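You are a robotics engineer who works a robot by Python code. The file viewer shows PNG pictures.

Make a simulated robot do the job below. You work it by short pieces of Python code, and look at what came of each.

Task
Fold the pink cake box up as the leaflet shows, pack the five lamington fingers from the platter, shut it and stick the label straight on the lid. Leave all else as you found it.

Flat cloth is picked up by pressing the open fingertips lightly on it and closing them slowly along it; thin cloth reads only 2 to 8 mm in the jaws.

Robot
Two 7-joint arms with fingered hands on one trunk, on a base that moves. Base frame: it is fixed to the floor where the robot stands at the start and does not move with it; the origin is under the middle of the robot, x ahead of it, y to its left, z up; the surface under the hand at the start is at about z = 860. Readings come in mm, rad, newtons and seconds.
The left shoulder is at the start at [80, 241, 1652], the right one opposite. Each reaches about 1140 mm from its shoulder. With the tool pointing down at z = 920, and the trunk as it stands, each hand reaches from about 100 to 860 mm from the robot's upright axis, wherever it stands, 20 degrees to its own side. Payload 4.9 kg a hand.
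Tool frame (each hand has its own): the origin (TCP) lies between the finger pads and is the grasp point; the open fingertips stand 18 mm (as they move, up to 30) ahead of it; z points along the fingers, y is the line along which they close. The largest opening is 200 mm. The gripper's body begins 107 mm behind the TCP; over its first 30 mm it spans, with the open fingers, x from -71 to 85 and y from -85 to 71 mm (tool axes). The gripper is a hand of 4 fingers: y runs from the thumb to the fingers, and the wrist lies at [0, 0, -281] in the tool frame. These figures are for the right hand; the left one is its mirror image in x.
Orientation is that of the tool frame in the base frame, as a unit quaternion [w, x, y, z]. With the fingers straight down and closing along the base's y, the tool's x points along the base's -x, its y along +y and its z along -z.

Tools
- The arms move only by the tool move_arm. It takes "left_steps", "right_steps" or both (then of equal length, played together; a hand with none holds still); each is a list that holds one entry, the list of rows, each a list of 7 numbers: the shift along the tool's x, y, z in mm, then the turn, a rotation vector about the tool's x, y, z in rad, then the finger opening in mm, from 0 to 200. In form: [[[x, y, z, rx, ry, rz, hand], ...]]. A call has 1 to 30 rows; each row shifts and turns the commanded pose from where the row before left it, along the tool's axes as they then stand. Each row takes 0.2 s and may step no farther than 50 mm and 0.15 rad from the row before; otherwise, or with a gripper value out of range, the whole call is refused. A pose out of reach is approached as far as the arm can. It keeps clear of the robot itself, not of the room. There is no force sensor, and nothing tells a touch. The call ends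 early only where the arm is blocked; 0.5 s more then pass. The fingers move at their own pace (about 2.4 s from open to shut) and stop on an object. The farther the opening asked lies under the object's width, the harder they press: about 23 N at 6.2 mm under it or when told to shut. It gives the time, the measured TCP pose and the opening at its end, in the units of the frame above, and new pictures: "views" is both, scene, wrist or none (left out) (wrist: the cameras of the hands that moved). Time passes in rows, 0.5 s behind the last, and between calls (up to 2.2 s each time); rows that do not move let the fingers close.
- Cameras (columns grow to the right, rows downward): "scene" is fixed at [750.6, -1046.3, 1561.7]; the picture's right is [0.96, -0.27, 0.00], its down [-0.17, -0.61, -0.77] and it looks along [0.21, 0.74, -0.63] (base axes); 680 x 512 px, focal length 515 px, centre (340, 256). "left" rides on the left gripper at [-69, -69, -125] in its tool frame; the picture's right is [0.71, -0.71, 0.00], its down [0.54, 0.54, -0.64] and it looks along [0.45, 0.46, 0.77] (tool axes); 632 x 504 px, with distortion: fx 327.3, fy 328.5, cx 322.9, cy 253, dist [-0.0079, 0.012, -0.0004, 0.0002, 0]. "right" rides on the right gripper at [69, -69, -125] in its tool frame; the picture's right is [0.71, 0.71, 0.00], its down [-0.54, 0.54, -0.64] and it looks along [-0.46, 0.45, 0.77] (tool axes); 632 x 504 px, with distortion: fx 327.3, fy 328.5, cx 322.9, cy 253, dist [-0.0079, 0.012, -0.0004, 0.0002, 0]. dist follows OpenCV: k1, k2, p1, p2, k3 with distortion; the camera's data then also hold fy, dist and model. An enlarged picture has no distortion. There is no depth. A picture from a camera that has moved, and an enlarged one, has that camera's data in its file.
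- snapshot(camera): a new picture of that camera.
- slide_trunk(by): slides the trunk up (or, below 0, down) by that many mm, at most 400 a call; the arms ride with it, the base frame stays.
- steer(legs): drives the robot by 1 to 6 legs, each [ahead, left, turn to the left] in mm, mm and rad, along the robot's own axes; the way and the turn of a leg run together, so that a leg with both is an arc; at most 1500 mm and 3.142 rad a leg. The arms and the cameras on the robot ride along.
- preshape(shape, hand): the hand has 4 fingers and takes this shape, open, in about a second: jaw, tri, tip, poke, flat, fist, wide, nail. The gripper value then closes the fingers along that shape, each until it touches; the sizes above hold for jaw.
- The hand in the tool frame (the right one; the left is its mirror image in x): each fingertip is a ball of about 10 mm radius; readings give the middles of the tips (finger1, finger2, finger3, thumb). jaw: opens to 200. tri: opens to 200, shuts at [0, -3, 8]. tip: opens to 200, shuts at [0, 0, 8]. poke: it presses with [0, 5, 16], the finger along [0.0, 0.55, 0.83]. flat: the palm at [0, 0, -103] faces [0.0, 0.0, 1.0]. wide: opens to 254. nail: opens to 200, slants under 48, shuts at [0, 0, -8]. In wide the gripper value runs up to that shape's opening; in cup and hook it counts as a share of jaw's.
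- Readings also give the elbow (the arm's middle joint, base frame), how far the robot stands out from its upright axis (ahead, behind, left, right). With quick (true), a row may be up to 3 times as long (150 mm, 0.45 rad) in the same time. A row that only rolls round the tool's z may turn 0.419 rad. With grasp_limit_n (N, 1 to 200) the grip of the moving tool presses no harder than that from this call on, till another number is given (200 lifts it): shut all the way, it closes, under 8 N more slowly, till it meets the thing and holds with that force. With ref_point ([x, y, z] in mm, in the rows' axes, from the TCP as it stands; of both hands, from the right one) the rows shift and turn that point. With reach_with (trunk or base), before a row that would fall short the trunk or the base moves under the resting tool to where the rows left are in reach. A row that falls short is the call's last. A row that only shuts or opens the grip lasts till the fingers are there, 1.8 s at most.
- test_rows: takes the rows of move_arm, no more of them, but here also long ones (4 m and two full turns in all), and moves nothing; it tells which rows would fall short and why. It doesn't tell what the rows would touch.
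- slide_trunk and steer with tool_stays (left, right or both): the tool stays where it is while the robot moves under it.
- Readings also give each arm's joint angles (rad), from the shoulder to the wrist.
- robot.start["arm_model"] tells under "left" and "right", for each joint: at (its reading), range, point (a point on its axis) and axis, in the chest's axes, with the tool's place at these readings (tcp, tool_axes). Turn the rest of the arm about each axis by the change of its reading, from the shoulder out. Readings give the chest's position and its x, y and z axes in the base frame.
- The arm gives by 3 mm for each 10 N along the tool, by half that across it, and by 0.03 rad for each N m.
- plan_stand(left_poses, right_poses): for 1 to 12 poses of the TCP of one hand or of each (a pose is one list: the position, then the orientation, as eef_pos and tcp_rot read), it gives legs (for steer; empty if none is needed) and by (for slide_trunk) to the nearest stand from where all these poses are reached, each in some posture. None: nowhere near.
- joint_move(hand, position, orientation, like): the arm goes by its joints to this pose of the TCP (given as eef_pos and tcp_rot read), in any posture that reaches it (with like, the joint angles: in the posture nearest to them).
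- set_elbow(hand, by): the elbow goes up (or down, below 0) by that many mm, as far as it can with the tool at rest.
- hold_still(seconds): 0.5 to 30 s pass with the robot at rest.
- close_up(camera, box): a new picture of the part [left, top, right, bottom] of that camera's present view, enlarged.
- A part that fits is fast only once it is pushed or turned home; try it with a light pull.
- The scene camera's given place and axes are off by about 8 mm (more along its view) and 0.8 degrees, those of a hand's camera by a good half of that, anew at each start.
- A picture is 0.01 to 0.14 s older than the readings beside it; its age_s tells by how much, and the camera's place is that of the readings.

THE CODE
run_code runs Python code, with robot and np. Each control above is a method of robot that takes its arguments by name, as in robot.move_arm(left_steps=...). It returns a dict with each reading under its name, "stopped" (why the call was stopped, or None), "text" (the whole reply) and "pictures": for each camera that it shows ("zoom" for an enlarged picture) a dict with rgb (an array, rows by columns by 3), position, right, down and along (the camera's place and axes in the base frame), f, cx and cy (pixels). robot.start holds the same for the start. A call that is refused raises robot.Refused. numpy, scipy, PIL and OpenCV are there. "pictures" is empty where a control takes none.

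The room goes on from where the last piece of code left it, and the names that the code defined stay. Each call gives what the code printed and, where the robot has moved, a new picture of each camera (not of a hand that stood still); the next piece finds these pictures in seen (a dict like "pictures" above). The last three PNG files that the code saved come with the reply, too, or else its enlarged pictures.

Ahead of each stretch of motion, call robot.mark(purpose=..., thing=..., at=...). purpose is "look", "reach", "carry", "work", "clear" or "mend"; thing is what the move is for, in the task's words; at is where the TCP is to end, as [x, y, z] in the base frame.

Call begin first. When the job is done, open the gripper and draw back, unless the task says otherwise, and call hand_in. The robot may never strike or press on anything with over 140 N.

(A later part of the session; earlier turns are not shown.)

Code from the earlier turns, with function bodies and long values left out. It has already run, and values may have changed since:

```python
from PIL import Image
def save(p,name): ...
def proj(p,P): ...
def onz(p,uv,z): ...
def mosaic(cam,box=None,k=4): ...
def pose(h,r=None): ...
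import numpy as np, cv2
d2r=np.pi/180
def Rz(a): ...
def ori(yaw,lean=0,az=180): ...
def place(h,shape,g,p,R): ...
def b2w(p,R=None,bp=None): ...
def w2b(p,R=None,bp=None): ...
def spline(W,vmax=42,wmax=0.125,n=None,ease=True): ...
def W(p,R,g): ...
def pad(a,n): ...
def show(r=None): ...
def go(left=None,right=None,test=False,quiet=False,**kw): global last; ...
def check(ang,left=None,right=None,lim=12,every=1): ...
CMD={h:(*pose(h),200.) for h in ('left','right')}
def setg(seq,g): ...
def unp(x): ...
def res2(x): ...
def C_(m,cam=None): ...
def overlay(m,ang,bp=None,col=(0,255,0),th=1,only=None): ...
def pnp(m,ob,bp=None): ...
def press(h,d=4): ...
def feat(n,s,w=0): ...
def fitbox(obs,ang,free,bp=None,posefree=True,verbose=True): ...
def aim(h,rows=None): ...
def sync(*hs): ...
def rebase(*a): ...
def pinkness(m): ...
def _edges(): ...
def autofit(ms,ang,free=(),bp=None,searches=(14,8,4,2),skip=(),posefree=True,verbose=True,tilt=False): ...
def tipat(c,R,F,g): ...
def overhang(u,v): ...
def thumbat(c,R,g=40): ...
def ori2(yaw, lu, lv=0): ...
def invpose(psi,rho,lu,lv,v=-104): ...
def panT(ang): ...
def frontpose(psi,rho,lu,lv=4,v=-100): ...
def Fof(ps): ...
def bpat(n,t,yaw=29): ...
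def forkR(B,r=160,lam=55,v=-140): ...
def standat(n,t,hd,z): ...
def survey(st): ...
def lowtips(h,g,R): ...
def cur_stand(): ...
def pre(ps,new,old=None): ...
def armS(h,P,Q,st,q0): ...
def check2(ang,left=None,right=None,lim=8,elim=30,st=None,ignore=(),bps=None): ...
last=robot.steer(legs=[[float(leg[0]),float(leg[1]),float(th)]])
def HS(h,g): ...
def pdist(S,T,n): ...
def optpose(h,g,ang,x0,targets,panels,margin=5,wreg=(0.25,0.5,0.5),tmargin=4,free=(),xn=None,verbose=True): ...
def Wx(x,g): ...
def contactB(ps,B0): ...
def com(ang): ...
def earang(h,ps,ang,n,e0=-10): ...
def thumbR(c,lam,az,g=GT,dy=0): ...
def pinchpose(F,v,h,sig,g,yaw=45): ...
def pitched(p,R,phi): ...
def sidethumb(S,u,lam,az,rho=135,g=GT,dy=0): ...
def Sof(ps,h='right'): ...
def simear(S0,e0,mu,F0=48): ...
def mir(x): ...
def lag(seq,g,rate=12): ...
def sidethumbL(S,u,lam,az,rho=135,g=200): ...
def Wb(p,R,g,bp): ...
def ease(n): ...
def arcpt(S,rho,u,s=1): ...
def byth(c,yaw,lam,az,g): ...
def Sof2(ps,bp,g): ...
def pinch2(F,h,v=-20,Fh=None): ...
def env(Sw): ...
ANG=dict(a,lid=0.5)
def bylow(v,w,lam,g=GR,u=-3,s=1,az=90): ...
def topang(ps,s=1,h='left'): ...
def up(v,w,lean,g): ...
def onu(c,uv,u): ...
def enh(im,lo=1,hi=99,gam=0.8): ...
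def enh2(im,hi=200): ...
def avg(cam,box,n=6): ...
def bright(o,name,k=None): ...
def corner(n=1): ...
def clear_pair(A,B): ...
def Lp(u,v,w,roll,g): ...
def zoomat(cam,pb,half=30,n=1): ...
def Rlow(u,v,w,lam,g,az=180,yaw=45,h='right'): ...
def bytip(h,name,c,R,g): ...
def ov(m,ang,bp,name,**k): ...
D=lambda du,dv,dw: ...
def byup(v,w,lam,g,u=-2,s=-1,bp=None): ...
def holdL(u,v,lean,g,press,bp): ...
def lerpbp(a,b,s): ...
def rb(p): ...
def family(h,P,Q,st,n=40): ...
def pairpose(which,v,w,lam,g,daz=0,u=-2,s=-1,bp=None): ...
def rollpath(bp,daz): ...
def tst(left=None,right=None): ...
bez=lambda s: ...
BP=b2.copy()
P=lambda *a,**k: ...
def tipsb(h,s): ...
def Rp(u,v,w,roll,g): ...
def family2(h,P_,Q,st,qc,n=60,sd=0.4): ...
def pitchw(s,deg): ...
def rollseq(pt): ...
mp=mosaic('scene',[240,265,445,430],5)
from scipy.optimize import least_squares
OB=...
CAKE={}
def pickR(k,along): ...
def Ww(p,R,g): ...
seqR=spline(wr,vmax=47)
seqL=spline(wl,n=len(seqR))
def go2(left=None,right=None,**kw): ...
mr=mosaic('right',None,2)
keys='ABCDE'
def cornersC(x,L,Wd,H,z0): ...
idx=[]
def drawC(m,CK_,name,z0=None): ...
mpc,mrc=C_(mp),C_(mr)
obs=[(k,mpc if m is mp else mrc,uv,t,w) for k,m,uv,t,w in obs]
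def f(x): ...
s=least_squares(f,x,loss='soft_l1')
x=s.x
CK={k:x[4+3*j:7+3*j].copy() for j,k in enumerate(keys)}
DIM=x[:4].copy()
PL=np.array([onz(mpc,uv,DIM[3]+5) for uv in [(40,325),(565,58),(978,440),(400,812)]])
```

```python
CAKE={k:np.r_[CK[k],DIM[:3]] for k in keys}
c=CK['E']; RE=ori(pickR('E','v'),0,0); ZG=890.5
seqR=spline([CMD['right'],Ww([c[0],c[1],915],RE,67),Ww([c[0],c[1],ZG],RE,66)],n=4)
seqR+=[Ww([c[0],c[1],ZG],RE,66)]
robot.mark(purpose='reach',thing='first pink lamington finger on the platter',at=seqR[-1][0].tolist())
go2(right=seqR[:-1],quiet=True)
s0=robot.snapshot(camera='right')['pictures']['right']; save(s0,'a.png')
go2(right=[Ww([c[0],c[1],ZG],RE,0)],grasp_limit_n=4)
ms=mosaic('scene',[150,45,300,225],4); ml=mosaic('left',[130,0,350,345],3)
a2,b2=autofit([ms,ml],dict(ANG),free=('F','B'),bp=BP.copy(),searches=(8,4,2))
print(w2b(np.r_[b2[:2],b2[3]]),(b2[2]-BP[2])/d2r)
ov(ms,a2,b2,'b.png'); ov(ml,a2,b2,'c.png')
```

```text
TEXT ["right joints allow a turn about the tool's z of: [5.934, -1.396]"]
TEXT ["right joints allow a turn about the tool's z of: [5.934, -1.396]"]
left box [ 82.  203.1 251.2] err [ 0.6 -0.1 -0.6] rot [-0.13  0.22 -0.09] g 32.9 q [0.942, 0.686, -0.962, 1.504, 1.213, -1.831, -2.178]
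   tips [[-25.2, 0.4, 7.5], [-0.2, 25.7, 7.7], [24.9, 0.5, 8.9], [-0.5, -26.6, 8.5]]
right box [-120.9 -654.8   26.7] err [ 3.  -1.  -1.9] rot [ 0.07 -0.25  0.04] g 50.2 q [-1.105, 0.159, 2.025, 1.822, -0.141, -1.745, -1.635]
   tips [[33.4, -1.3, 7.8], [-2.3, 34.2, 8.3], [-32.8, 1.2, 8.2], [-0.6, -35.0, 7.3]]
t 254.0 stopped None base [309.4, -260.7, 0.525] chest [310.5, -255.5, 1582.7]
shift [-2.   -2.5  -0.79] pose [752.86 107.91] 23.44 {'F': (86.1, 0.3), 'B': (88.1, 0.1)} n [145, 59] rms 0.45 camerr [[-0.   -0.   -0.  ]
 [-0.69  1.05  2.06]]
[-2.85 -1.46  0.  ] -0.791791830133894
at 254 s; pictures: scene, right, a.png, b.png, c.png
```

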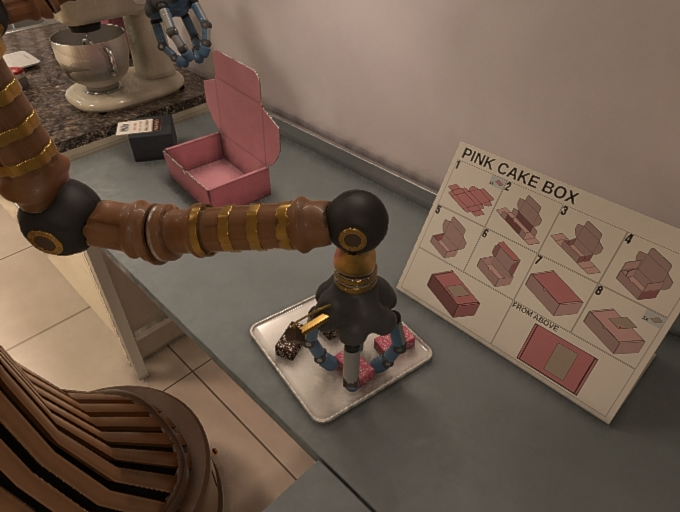

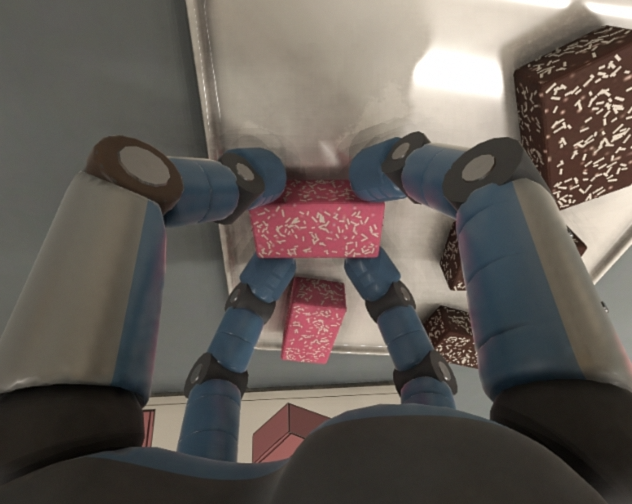

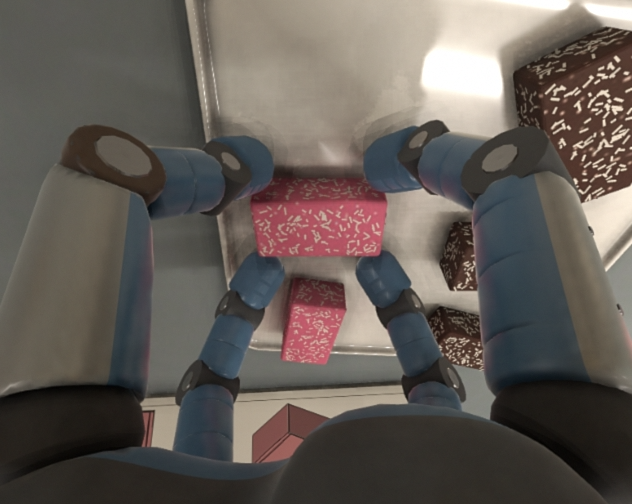

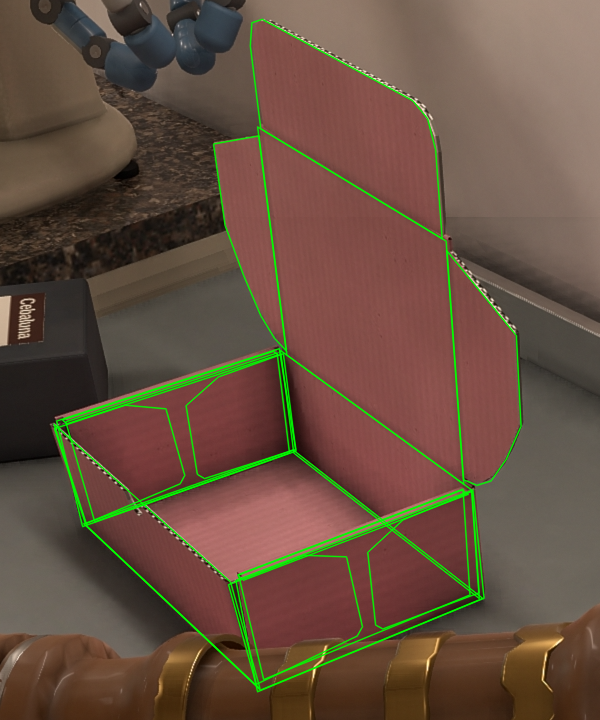

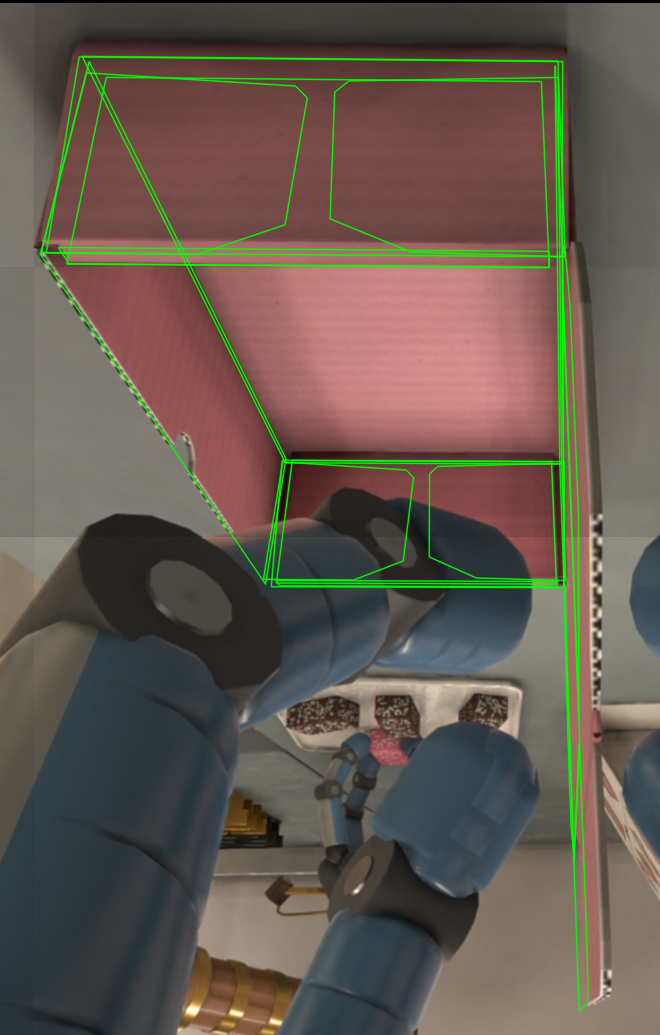

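```python
o=b2w(np.array([-1.5,-0.5,0])); BP[0],BP[1]=o[0],o[1]; BP[2]-=0.6*d2r; YB=BP[2]/d2r; ANG.update(F=86.2,B=88)
def bypair(c,lam,az,g,h='right'):
    R=ori(45 if h=='right' else -45,lam,az); S0,N0=place(h,'jaw',g,np.zeros(3),R)
    T=np.array([S0[N0.index('tip%d'%i),:3] for i in (1,2,3,4)]); d=np.array([np.cos(az*d2r),np.sin(az*d2r),0]); k=np.argsort(-T@d)[:2]
    return Wb(np.array(c,float)-T[k].mean(0),R,g,BP)
def carry(u,v,wend,g=0,R=None):
    p0,R0_,_=CMD['right']; Rb=ori(45,0,0) if R is None else R
    top=Wb([u-4,v-25,126],Rb,g,BP); 
    from scipy.spatial.transform import Rotation as Rot, Slerp
    sl_=Slerp([0,1],Rot.from_matrix([R0_,top[1]])); d=top[0]-p0; d[2]=0; d/=np.linalg.norm(d)
    wp=[(p0,R0_,g),(p0+[0,0,32]+d*4,R0_,g),(p0+[0,0,82]+d*110,sl_(0.2).as_matrix(),g),Wb([u-22,v-170,138],w2b(top[0],sl_(0.85).as_matrix())[1],g,BP),top,Wb([u,v,88],Rb,g,BP),Wb([u,v,wend+9],Rb,g,BP)]
    s=spline(wp,vmax=46)
    return s+[Wb([u,v,wend+2],Rb,g,BP),Wb([u,v,wend],Rb,g,BP)]
seqR=carry(3,41,24)
print(len(seqR),np.round([np.linalg.norm(b[0]-a[0]) for a,b in zip([CMD['right']]+seqR,seqR)]))
print([w2b(s[0]).round().tolist() for s in seqR[-10:]])
check2(ANG,left=[CMD['left']],right=[(p,R,50) for p,R,g in seqR],lim=8,elim=12)
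print(tst(None,seqR))
def backpush(v):
    return [Wb([3,v,24],ori(45,0,0),62,BP)]+[bypair([ut,v,16],lam,180,g) for lam,ut,g in ((7,-21,62),(15,-11,60),(23,2,56),(30,15,50),(33,22.5,46))]
check2(ANG,left=[CMD['left']],right=backpush(41),lim=10,elim=0)
```

```text
23 [21. 28. 44. 49. 41. 41. 41. 42. 42. 43. 43. 43. 42. 42. 43. 46. 43. 35. 43. 34. 20.  7.  2.]
[[-22.0, -145.0, 138.0], [-15.0, -103.0, 138.0], [-10.0, -57.0, 136.0], [-5.0, -15.0, 132.0], [-1.0, 19.0, 125.0], [3.0, 41.0, 87.0], [3.0, 41.0, 53.0], [3.0, 41.0, 33.0], [3.0, 41.0, 26.0], [3.0, 41.0, 24.0]]
0 R platter:-7/tip1
21 R base:7.5/tip1
22 R base:5.5/tip1 table:7.5/tip1
rows 23
every row is in reach
0 R base:5.5/tip1 sL:8.7/f2_1 iL:8.3/f2_1 table:7.5/tip1
1 R base:5.5/tip1 sL:8.7/f2_1 iL:8.3/f1_1 table:7.5/tip1
2 R base:5.5/tip1 sL:9.6/f1_0 iL:8.9/f1_1 table:7.5/tip1
3 R base:5.5/tip1 table:7.5/tip1
4 R base:5.5/tip1 B:8.2/tip3 table:7.5/tip1
5 R base:5.5/tip1 B:4.4/tip2 table:7.5/tip1
rows 6
at 254 s; pictures: scene
```

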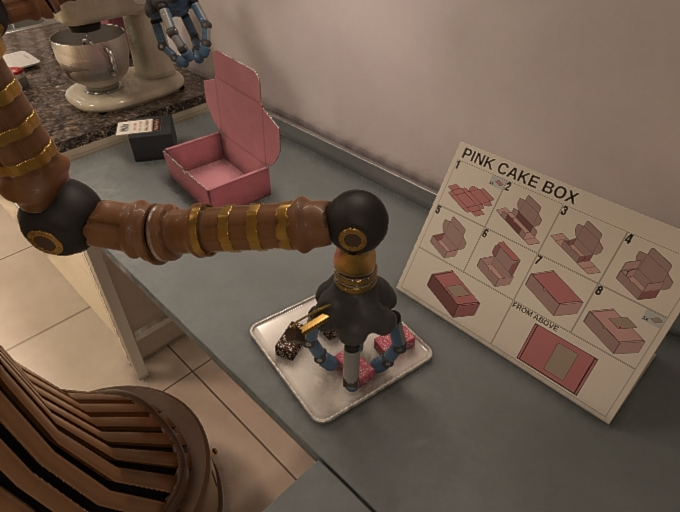

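```python
robot.mark(purpose='carry',thing='first pink lamington finger, into the box',at=seqR[-1][0].tolist())
go2(right=seqR)
z=zoomat('left',[0,20,20],75); save(z,'a.png')
```

```text
TEXT ["right joints allow a turn about the tool's z of: [3.84, -2.793]"]
left box [ 82.2 206.5 252.2] err [0.5 2.1 0.4] rot [-0.13  0.09 -0.17] g 32.9 q [0.941, 0.684, -0.962, 1.51, 1.211, -1.833, -2.171]
   tips [[-25.2, 0.4, 7.5], [-0.2, 25.7, 7.7], [24.9, 0.5, 8.9], [-0.5, -26.6, 8.5]]
right box [ 0.5 42.2 25.3] err [-2.8  0.1  1.3] rot [ 0.07 -0.25  0.5 ] g 51.4 q [-1.398, 0.831, 1.567, 1.26, -0.852, -1.36, -0.621]
   tips [[33.7, -0.5, 6.8], [-0.6, 33.8, 7.6], [-32.8, 0.2, 7.4], [0.1, -32.8, 7.1]]
t 258.9 stopped None base [309.4, -260.7, 0.525] chest [308.1, -252.8, 1582.5]
at 259 s; pictures: scene, right, a.png
```

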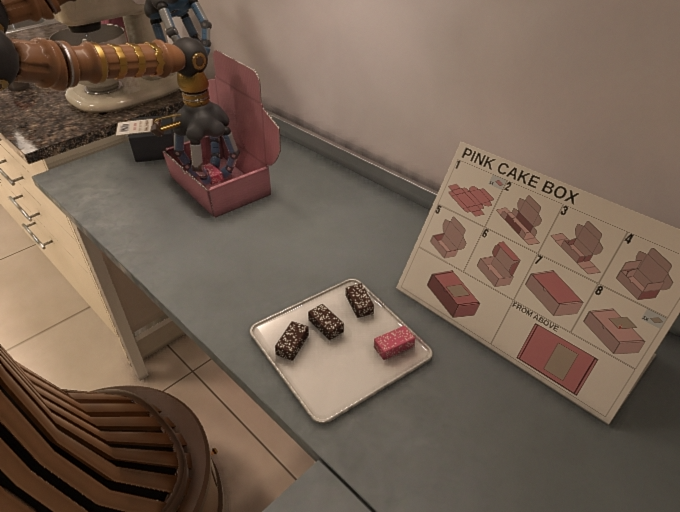

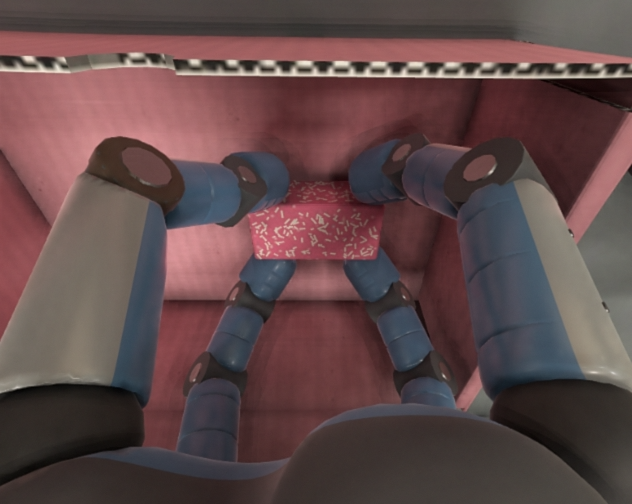

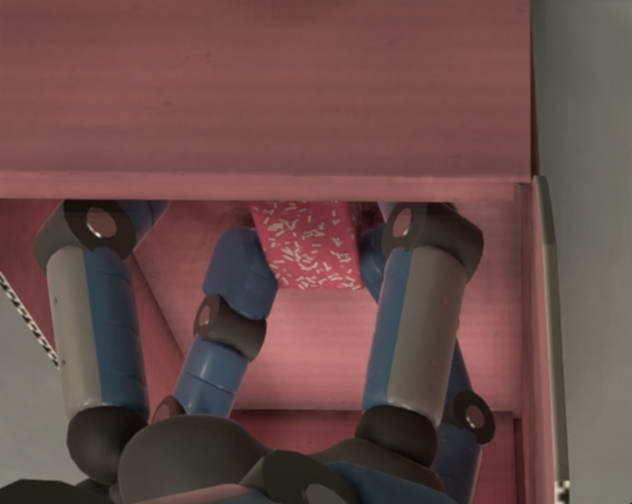

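```python
def backpush(v,du=0):
    return [Wb([3+du,v,24.5],ori(45,0,0),59,BP)]+[bypair([ut+du,v,16.5],lam,180,g) for lam,ut,g in ((7,-20,59),(15,-10,58),(23,3,55),(30,15,50),(33,22,46))]
seqR=backpush(40,1)
print(tst(None,seqR))
robot.mark(purpose='carry',thing='first pink lamington finger, to the back of the box',at=seqR[-1][0].tolist())
go2(right=seqR)
z=zoomat('left',[20,20,20],75); save(z,'a.png')
p,R=pose('right')[:2]
print([w2b(p+R@f).round(1).tolist() for f in np.array(last['right_fingertips'])])
```

```text
every row is in reach
TEXT ["right joints allow a turn about the tool's z of: [5.411, -2.967]"]
left box [ 82.7 206.5 252.1] err [1.  2.3 0.3] rot [-0.13  0.09 -0.17] g 32.9 q [0.941, 0.686, -0.962, 1.508, 1.211, -1.831, -2.173]
   tips [[-25.2, 0.4, 7.5], [-0.2, 25.7, 7.7], [24.9, 0.5, 8.9], [-0.5, -26.6, 8.5]]
right box [37.7 40.7 35. ] err [-0.8  0.4 -0.9] rot [-0.25  0.02 -0.08] g 51.9 q [-1.763, 0.639, 1.616, 1.442, -0.881, -0.906, -0.344]
   tips [[34.4, -1.6, 6.6], [-0.9, 32.9, 7.3], [-30.6, 0.1, 7.0], [0.1, -32.8, 7.1]]
t 260.5 stopped None base [309.4, -260.7, 0.525] chest [308.3, -253.1, 1582.4]
[[19.9, 63.8, 15.6], [61.7, 63.3, 41.8], [59.7, 19.1, 41.0], [22.0, 17.5, 16.5]]
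at 260 s; pictures: scene, right, a.png
```

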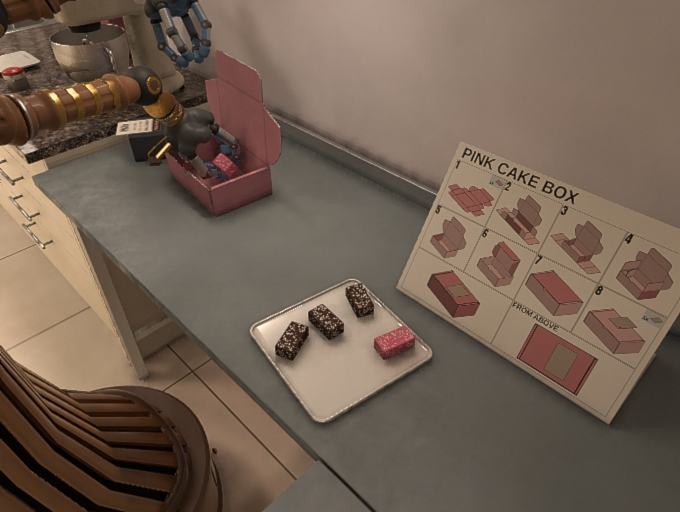

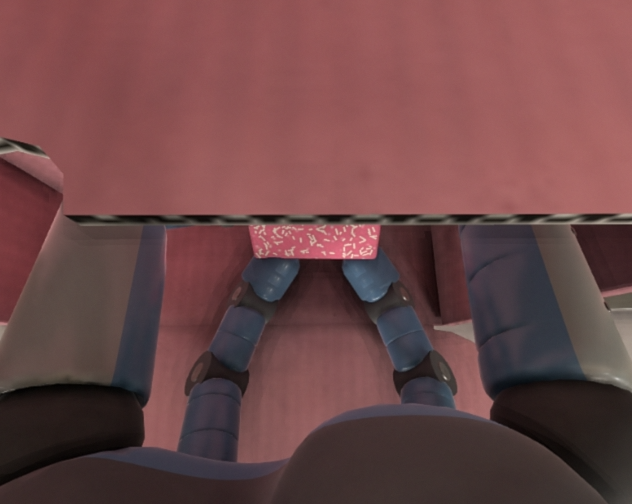

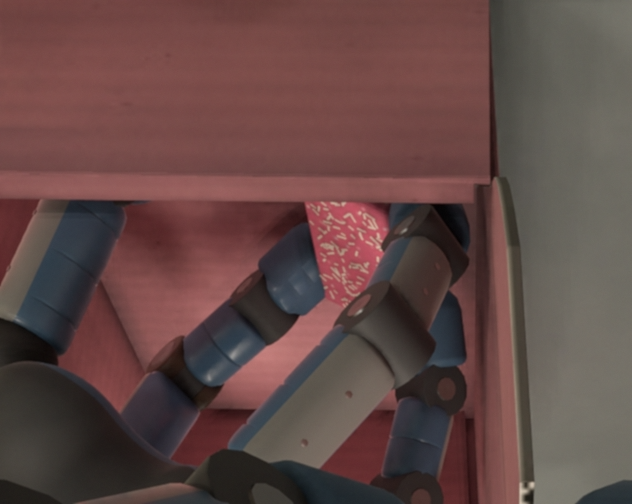

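```python
def bypairg(c,lam,az,gm,g): p,R,_=bypair(c,lam,az,gm); return (p,R,g)
seqR=[bypairg([17,40,16],27,180,48,0),bypairg([10,40,15],20,180,48,0),bypairg([4,40,14.3],14,180,48,0)]
seqR+=[(seqR[-1][0],seqR[-1][1],60)]
check2(ANG,right=[(p,R,max(g,50)) for p,R,g in seqR],lim=5,elim=0)
print(tst(None,seqR))
robot.mark(purpose='mend',thing='first pink lamington finger: set it flat on the floor of the box',at=seqR[-1][0].tolist())
go2(right=seqR)
z=zoomat('left',[20,20,20],75); save(z,'a.png')
p,R=pose('right')[:2]
print([w2b(p+R@f).round(1).tolist() for f in np.array(last['right_fingertips'])])
```

```text
1 R base:4.3/tip1
2 R base:3.6/tip1
3 R base:2.8/tip1 table:4.8/tip1
rows 4
every row is in reach
TEXT ["right joints allow a turn about the tool's z of: [3.84, -2.793]"]
left box [ 82.6 206.6 252.1] err [0.9 2.3 0.3] rot [-0.13  0.09 -0.17] g 32.9 q [0.941, 0.684, -0.962, 1.51, 1.211, -1.831, -2.173]
   tips [[-25.2, 0.4, 7.5], [-0.2, 25.7, 7.7], [24.9, 0.5, 8.9], [-0.5, -26.6, 8.5]]
right box [24.4 40.6 27.1] err [-1.1  0.1 -0.7] rot [ 0.28  0.03 -0.09] g 58.7 q [-1.539, 0.757, 1.581, 1.36, -0.824, -1.168, -0.552]
   tips [[38.5, -2.3, 7.2], [-2.8, 37.8, 7.2], [-36.4, 0.5, 7.9], [-0.4, -37.3, 6.9]]
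t 262.4 stopped None base [309.4, -260.7, 0.525] chest [309.4, -251.2, 1583.2]
[[-1.8, 66.3, 13.3], [54.0, 65.3, 27.3], [51.6, 15.2, 25.7], [0.7, 14.0, 14.0]]
at 262 s; pictures: scene, right, a.png
```

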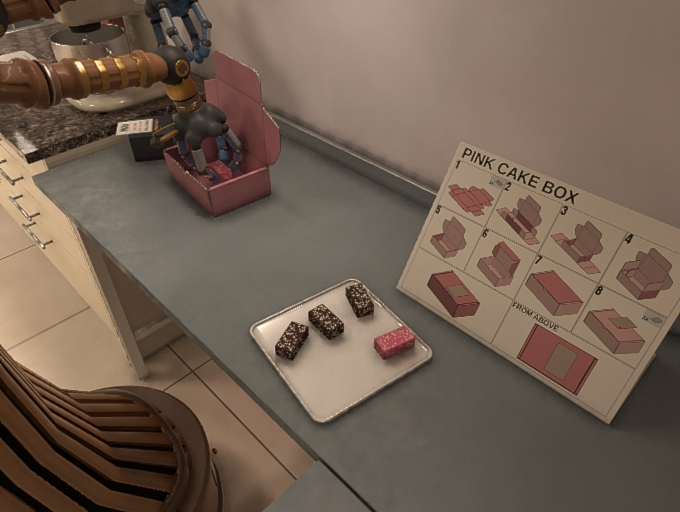

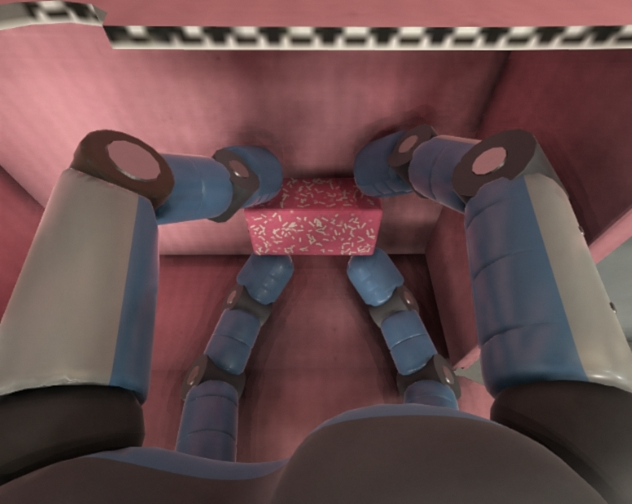

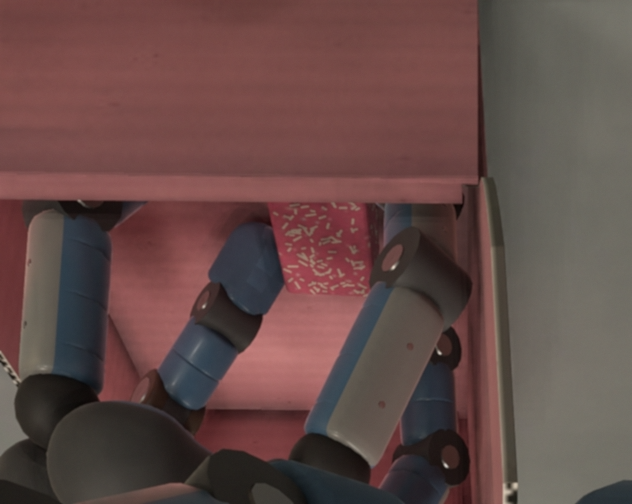

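```python
seqR=[bypair([ut,40,16],lam,180,g) for lam,ut,g in ((20,7,59),(26,16,55),(31,22.5,52))]
robot.mark(purpose='carry',thing='first pink lamington finger, to the back of the box',at=seqR[-1][0].tolist())
go2(right=seqR,quiet=True)
from scipy.spatial.transform import Rotation as Rot, Slerp
def fetch(k,along,first):
    c=CK[k]; Rk=ori(pickR(k,along),0,0); p0,R0_,g0=first[-1]
    sl_=Slerp([0,1],Rot.from_matrix([R0_,Rk])); pb=w2b(p0)
    end=np.array([c[0],c[1],918.]); d=p0-end; d[2]=0; d/=np.linalg.norm(d)
    wp=[CMD['right']]+first+[(b2w(np.array([pb[0]-22,min(pb[1]-110,-150),138.])),sl_(0.27).as_matrix(),62),(end+d*110+[0,0,58],sl_(0.85).as_matrix(),67),(end+d*18+[0,0,26],sl_(0.99).as_matrix(),67),(end,Rk,67)]
    return spline(wp,vmax=46,wmax=0.135)
first=[bypair([16,40,40],28,180,54),bypair([0,36,82],20,180,56),bypair([-18,12,112],13,180,58)]
seqR=fetch('D','v',first)
print(len(seqR),[w2b(s[0]).round().tolist() for s in seqR[:9]])
check2(ANG,left=[CMD['left']],right=seqR,lim=8,elim=12)
print(tst(None,seqR))
z=zoomat('left',[20,20,20],75); save(z,'a.png')
```

```text
TEXT ["right joints allow a turn about the tool's z of: [5.061, -2.967]"]
21 [[37.0, 40.0, 54.0], [27.0, 39.0, 85.0], [14.0, 25.0, 117.0], [1.0, -5.0, 129.0], [-6.0, -44.0, 134.0], [-10.0, -88.0, 137.0], [-13.0, -132.0, 138.0], [-17.0, -173.0, 138.0], [-19.0, -214.0, 137.0]]
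0 R B:3.6/tip3
20 R platter:0/tip1
rows 21
every row is in reach
at 264 s; pictures: scene, right, a.png
```

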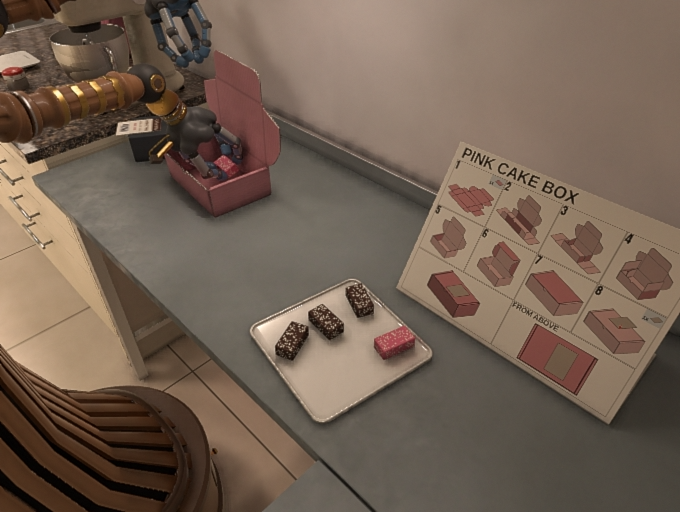

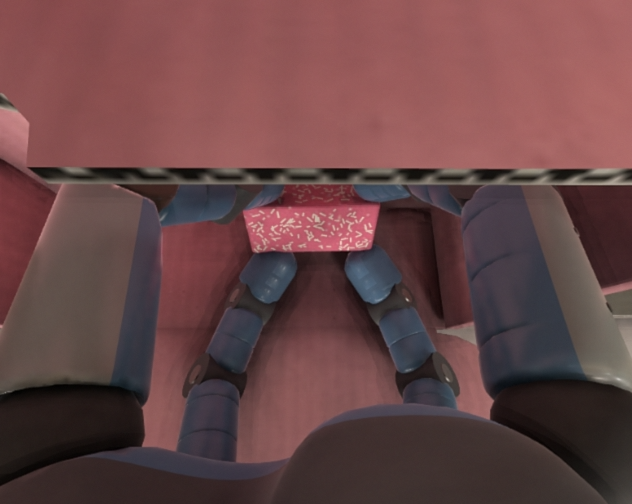

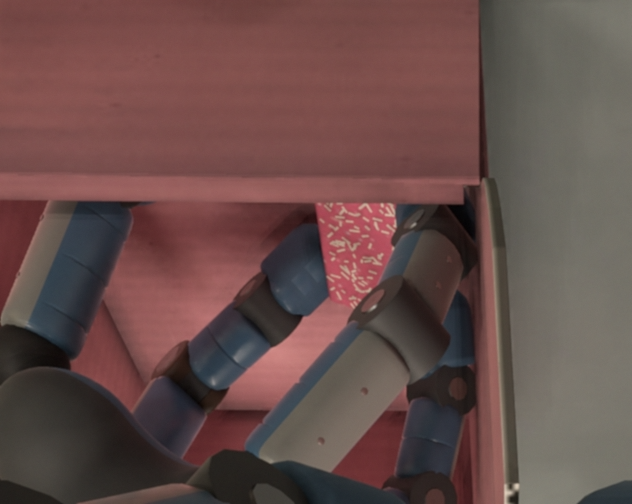

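```python
show()
p,R=pose('right')[:2]
print([w2b(p+R@f).round(1).tolist() for f in np.array(last['right_fingertips'])])
zr=zoomat('right',[48,40,20],60,2); zl=zoomat('left',[48,20,20],36,2); zs=zoomat('scene',[48,40,20],22,3)
def drawcake(z,cs,name,tilt=0):
    bright(z,name,1.3); im=np.array(Image.open(name)); zc=C_(dict(z,cam=z.get('cam',name)))if 'cam' in z else z
    for (u,v,th) in cs:
        C=[tuple(np.round(proj(zc,b2w(p_))).astype(int)) for p_ in cornersC([u,v,th],63,33,23.5,2.3)]
        for a,b in [(0,1),(1,2),(2,3),(3,0),(4,5),(5,6),(6,7),(7,4),(0,4),(1,5),(2,6),(3,7)]: cv2.line(im,C[a],C[b],(0,255,0),1)
    Image.fromarray(im).save(name)
for z,cam,n in ((zr,'right','a.png'),(zl,'left','b.png'),(zs,'scene','c.png')):
    z['cam']=cam; drawcake(z,[(47,39,90)],n)
```

```text
left box [ 82.7 206.5 251.9] err [1.  2.3 0.1] rot [-0.13  0.09 -0.17] g 32.9 q [0.941, 0.684, -0.962, 1.508, 1.211, -1.831, -2.175]
   tips [[-25.2, 0.4, 7.5], [-0.2, 25.7, 7.7], [24.9, 0.5, 8.9], [-0.5, -26.6, 8.5]]
right box [38.6 40.7 35.1] err [-1.8  0.  -0.8] rot [-0.06 -0.19  0.27] g 56.0 q [-1.737, 0.639, 1.597, 1.433, -0.859, -0.934, -0.368]
   tips [[36.4, -1.0, 6.8], [-0.7, 35.3, 7.0], [-32.8, 0.4, 7.4], [0.0, -36.4, 7.4]]
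t 264.3 stopped None base [309.4, -260.7, 0.525] chest [309.3, -251.4, 1583.2]
[[19.3, 65.6, 15.6], [63.8, 65.3, 42.3], [62.6, 17.9, 41.0], [20.5, 14.9, 15.5]]
at 264 s; pictures: a.png, b.png, c.png
```

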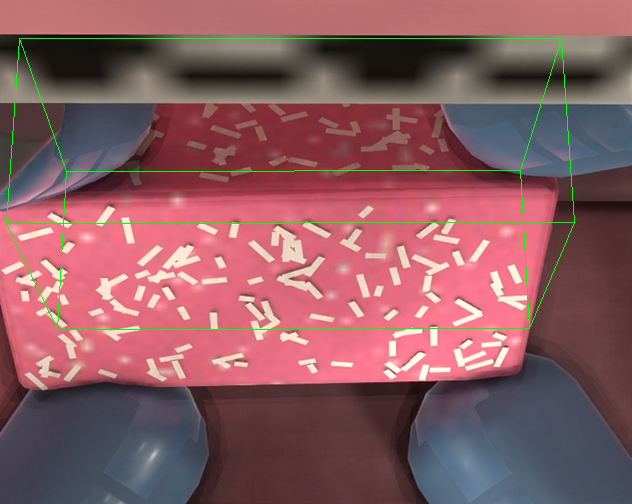

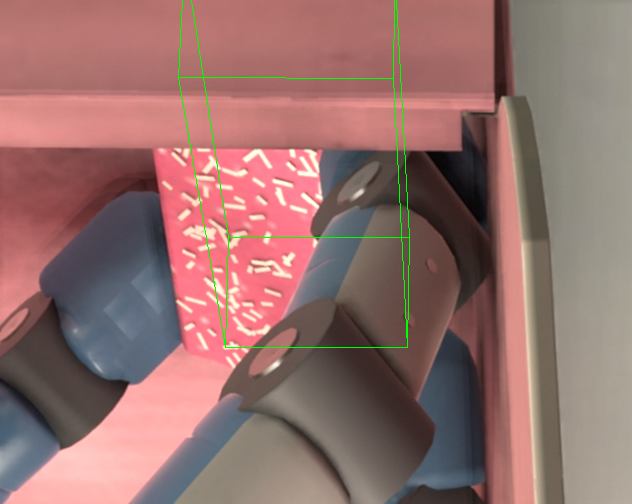

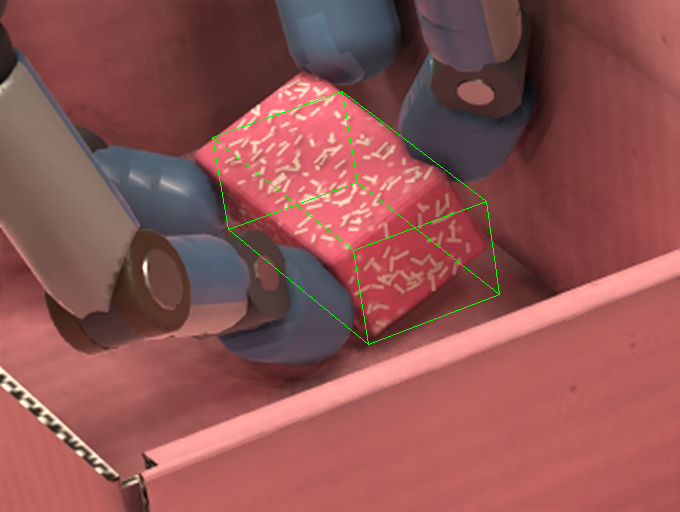

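```python
c=CMD['right']
seqR=[(c[0]+D(-2,0,1.5),c[1],60),(c[0]+D(-3,0,2.5),c[1],67),(c[0]+D(-3,0,2.5),c[1],67)]
robot.mark(purpose='clear',thing='first pink lamington finger',at=seqR[-1][0].tolist())
go2(right=seqR)
zs=zoomat('scene',[48,40,20],22,3); zs['cam']='scene'; drawcake(zs,[(47,39,90)],'c.png')
```

```text
TEXT ["right joints allow a turn about the tool's z of: [5.061, -2.967]"]
left box [ 81.5 205.5 251.6] err [ 0.3  0.9 -0.2] rot [-0.13  0.09 -0.17] g 32.9 q [0.941, 0.686, -0.962, 1.508, 1.211, -1.833, -2.173]
   tips [[-25.2, 0.4, 7.5], [-0.2, 25.7, 7.7], [24.9, 0.5, 8.9], [-0.5, -26.6, 8.5]]
right box [36.  39.8 37. ] err [-1.  -0.7 -1.4] rot [-0.16 -0.04  0.29] g 66.5 q [-1.751, 0.651, 1.616, 1.449, -0.864, -0.932, -0.382]
   tips [[41.6, -0.9, 8.5], [-0.4, 40.4, 7.3], [-40.9, -0.1, 6.7], [-0.1, -42.6, 7.8]]
t 265.4 stopped None base [309.4, -260.7, 0.525] chest [308.9, -252.0, 1581.0]
at 265 s; pictures: scene, right, c.png
```

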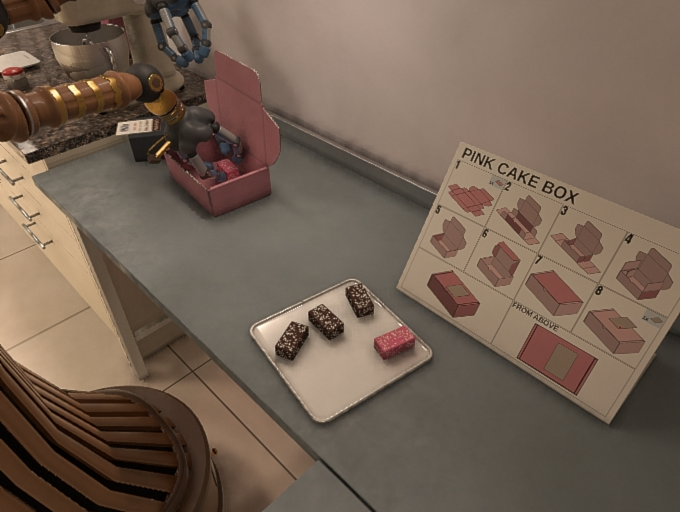

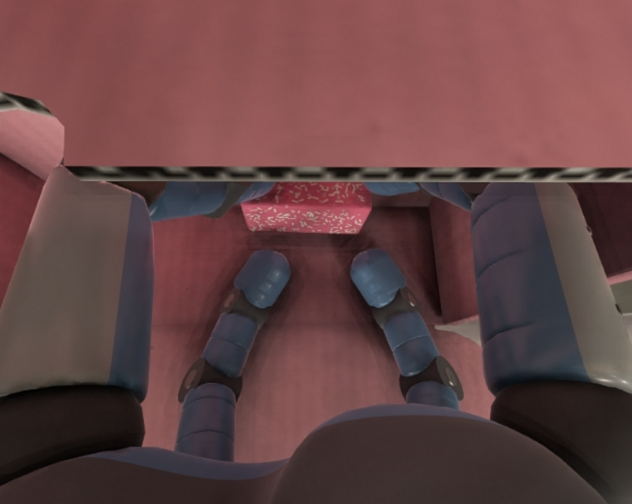

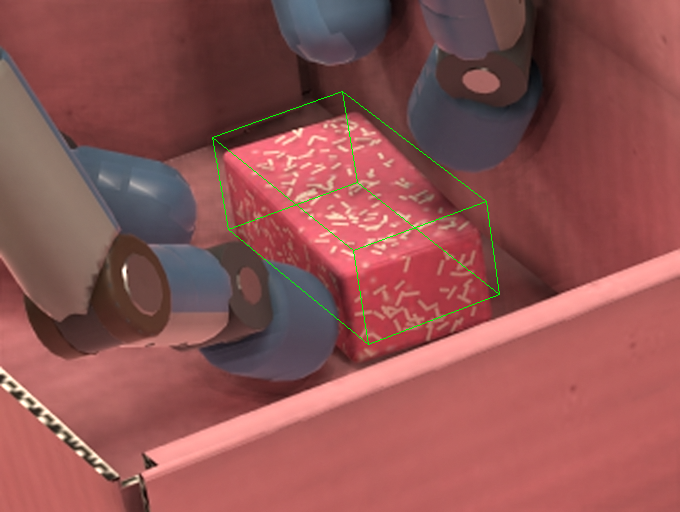

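```python
first=[bypair([9,40,42],28,180,64),bypair([-6,36,84],20,180,62),bypair([-20,12,113],13,180,62)]
seqR=fetch('D','v',first)
check2(ANG,left=[CMD['left']],right=seqR,lim=5,elim=8)
print(tst(None,seqR))
robot.mark(purpose='reach',thing='second pink lamington finger on the platter',at=seqR[-1][0].tolist())
go2(right=seqR)
mr=mosaic('right',[150,60,500,330],3); drawC(C_(mr),CK,'a.png')
ml=mosaic('left',[130,0,350,220],4); ml['f32']=ml['rgb'].astype(float); drawcake(ml,[(45,36,90)],'b.png')
```

```text
0 R B:3.7/tip2
20 R platter:0/tip1
rows 21
every row is in reach
TEXT ["right joints allow a turn about the tool's z of: [3.84, -3.142]"]
left box [ 81.1 205.1 251.9] err [0.1 0.4 0.1] rot [-0.13  0.09 -0.17] g 32.9 q [0.944, 0.684, -0.962, 1.51, 1.211, -1.833, -2.176]
   tips [[-25.2, 0.4, 7.5], [-0.2, 25.7, 7.7], [24.9, 0.5, 8.9], [-0.5, -26.6, 8.5]]
right box [ -27.1 -660.5   54.9] err [ 0.8 -1.7 -1.2] rot [-0.1  -0.06  0.16] g 67.0 q [-0.429, 0.688, 1.733, 1.7, -0.672, -1.566, -0.281]
   tips [[42.2, 0.3, 8.3], [0.2, 42.6, 7.8], [-42.4, 0.3, 8.0], [-0.3, -42.9, 8.3]]
t 270.1 stopped None base [309.4, -260.7, 0.525] chest [311.5, -253.5, 1582.7]
at 270 s; pictures: scene, right, a.png, b.png
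```

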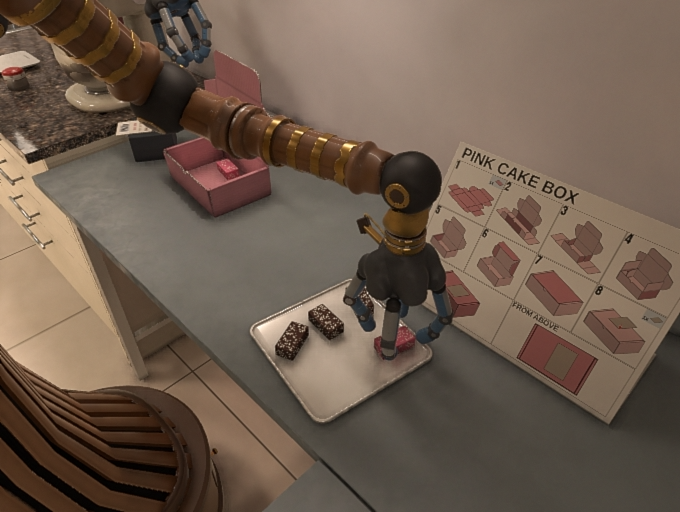

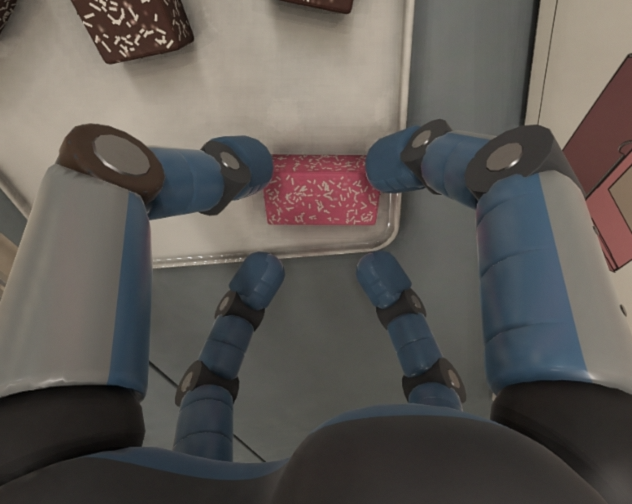

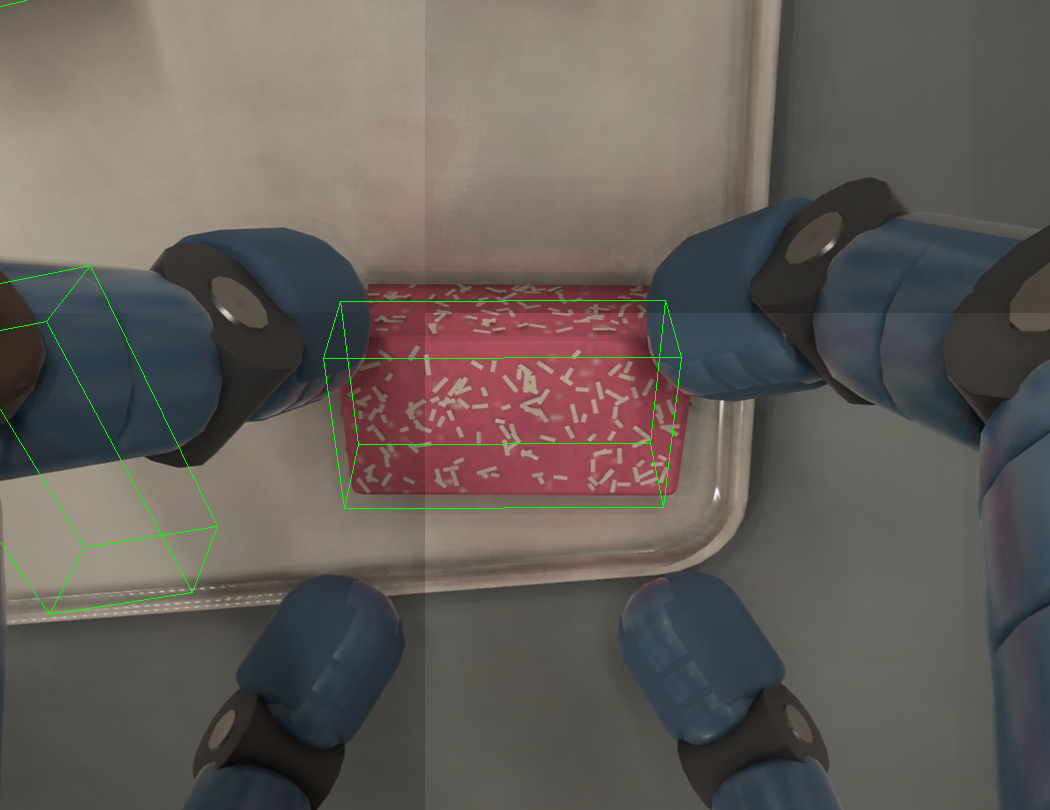

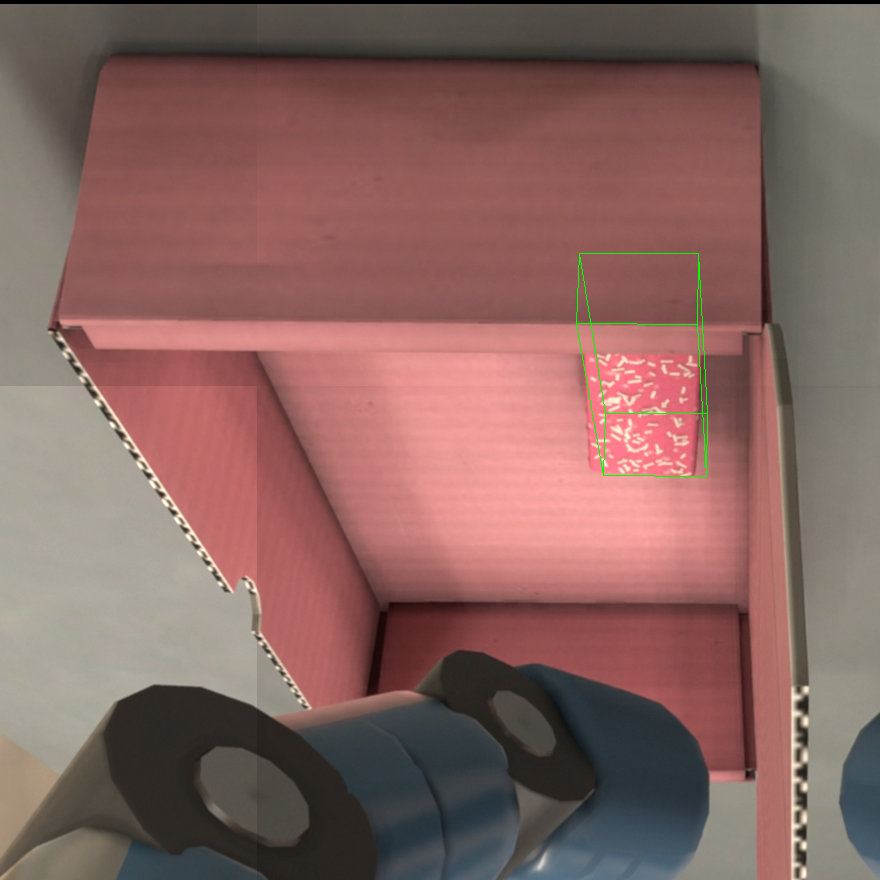

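```python
def refine(k,m,fl,fr):
    mc=C_(m); a=onz(mc,fl,889); b=onz(mc,fr,889); e=(b-a)[:2]; L=np.linalg.norm(e); e/=L; n=np.array([-e[1],e[0]])
    mid=(a+b)[:2]/2
    if n@(mc['position'][:2]-mid)<0: n=-n
    return np.r_[mid+n*16.2,(np.degrees(np.arctan2(e[1],e[0]))+90)%180-90],L
new,L=refine('D',mr,(352,493),(677,494)); print(new,L,CK['D'],last['right_elbow'])
CK['D']=new; CAKE['D'][:3]=new
def grasp(k,along,zg=ZG,name=''):
    c=CK[k]; Rk=ori(pickR(k,along),0,0); e=pose('right')[0]-CMD['right'][0]; e[2]=min(e[2],0)*0.7
    t=np.array([c[0],c[1],zg])-e
    s=[Ww(t+[0,0,17],Rk,66),Ww(t+[0,0,4],Rk,66),Ww(t,Rk,66),Ww(t,Rk,0)]
    robot.mark(purpose='reach',thing=name,at=t.tolist())
    ok=go2(right=s,grasp_limit_n=4); print(pose('right')[0]); return ok
grasp('D','v',889.5,'second pink lamington finger on the platter')
```

```text
[ 994.26 -501.06   13.07] 62.89098179400048 [ 992.8  -504.88   13.56] [688.8, -222.5, 1229.1]
TEXT ["right joints allow a turn about the tool's z of: [3.84, -3.316]"]
left box [ 81.4 205.  251.7] err [ 0.4  0.4 -0.1] rot [-0.13  0.22 -0.09] g 32.9 q [0.944, 0.684, -0.962, 1.508, 1.211, -1.833, -2.176]
   tips [[-25.2, 0.4, 7.5], [-0.2, 25.7, 7.7], [24.9, 0.5, 8.9], [-0.5, -26.6, 8.5]]
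right box [ -23.7 -655.4   28.8] err [ 1.2 -1.3  0.4] rot [-0.14 -0.21  0.24] g 50.6 q [-0.436, 0.672, 1.751, 1.642, -0.656, -1.51, -0.243]
   tips [[35.6, -0.3, 7.5], [-1.1, 32.1, 7.0], [-35.0, 0.4, 7.1], [0.0, -33.3, 7.8]]
t 273.2 stopped None base [309.4, -260.7, 0.525] chest [311.8, -253.4, 1582.7]
[ 994.7 -500.6  890.7]
at 273 s; pictures: scene, right
```

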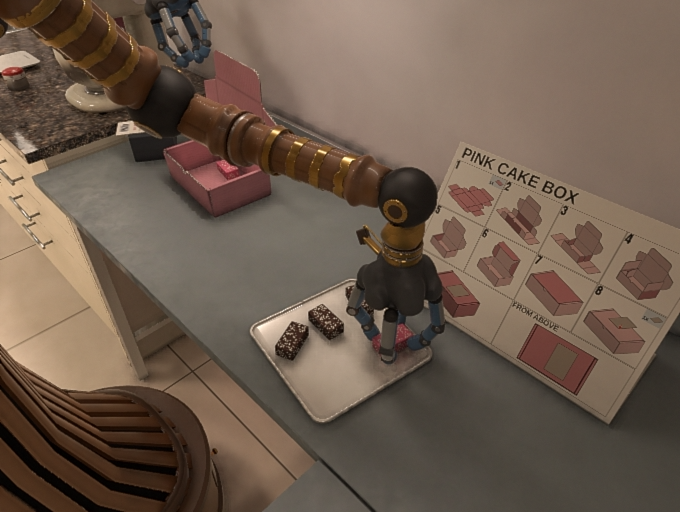

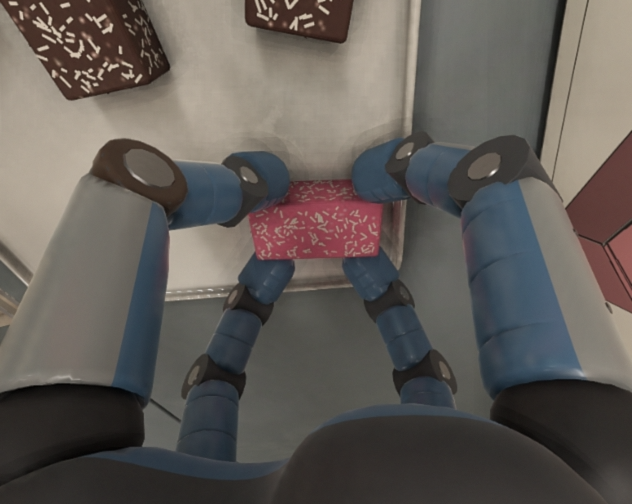

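```python
def carry(u,v,wend,g=0,R=None):
    p0,R0_,_=CMD['right']; Rb=ori(45,0,0) if R is None else R
    top=Wb([u-4,v-22,126],Rb,g,BP)
    sl_=Slerp([0,1],Rot.from_matrix([R0_,top[1]])); d=top[0]-p0; d[2]=0; d/=np.linalg.norm(d)
    wp=[(p0,R0_,g),(p0+[0,0,36]+d*4,R0_,g),(p0+[0,0,84]+d*100,sl_(0.2).as_matrix(),g),(b2w(np.array([u-22,min(v-130,-170),138.])),sl_(0.9).as_matrix(),g),top,Wb([u,v,88],Rb,g,BP),Wb([u,v,wend+9],Rb,g,BP)]
    s=spline(wp,vmax=44,wmax=0.13)
    return s+[Wb([u,v,wend+2],Rb,g,BP),Wb([u,v,wend],Rb,g,BP)]
seqR=carry(3,-41,26)
seqR+=[(seqR[-1][0],seqR[-1][1],65)]
push=[bypair([ut+1,-41,w],lam,180,g) for lam,ut,g,w in ((7,-21,65,17),(14,-11,65,17),(21,1,65,17),(28,13,60,17.5),(32,20.5,54,17.5))]
print(len(seqR),[w2b(s[0]).round().tolist() for s in seqR[-10:]])
check2(ANG,left=[CMD['left']],right=[(p,R,max(g,50)) for p,R,g in seqR]+push,lim=6,elim=5)
t_=tst(None,(seqR+push)[:30]); print(t_)
if t_.startswith('every'):
    robot.mark(purpose='carry',thing='second pink lamington finger, into the box',at=push[-1][0].tolist())
    if go2(right=seqR,quiet=True): go2(right=push)
    zs=zoomat('left',[40,-20,20],45,1); zs['cam']='left'; drawcake(zs,[(43,36,90),(46,-41,90)],'c.png')
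```

```text
24 [[-19.0, -174.0, 138.0], [-14.0, -133.0, 137.0], [-6.0, -91.0, 132.0], [-0.0, -59.0, 124.0], [3.0, -41.0, 87.0], [3.0, -41.0, 54.0], [3.0, -41.0, 35.0], [3.0, -41.0, 28.0], [3.0, -41.0, 26.0], [3.0, -41.0, 26.0]]
0 R platter:-8/tip1
27 R B:2.2/tip2
28 R B:0.3/tip3
rows 29
every row is in reach
TEXT ["right joints allow a turn about the tool's z of: [4.014, -2.618]"]
TEXT ["right joints allow a turn about the tool's z of: [5.411, -2.443]"]
left box [ 81.3 205.6 251.6] err [ 0.1  0.9 -0.2] rot [-0.13  0.09 -0.17] g 32.9 q [0.941, 0.684, -0.962, 1.506, 1.211, -1.831, -2.175]
   tips [[-25.2, 0.4, 7.5], [-0.2, 25.7, 7.7], [24.9, 0.5, 8.9], [-0.5, -26.6, 8.5]]
right box [ 38.3 -41.7  37.2] err [-0.8 -1.1 -0.9] rot [-0.02 -0.41  0.07] g 53.1 q [-1.873, 0.581, 1.777, 1.613, -0.714, -0.944, -0.517]
   tips [[36.2, -0.2, 7.7], [0.7, 36.4, 8.3], [-37.4, -1.0, 8.1], [-0.5, -36.2, 8.4]]
t 281.5 stopped None base [309.4, -260.7, 0.525] chest [309.7, -252.1, 1583.5]
at 282 s; pictures: scene, right, c.png
```

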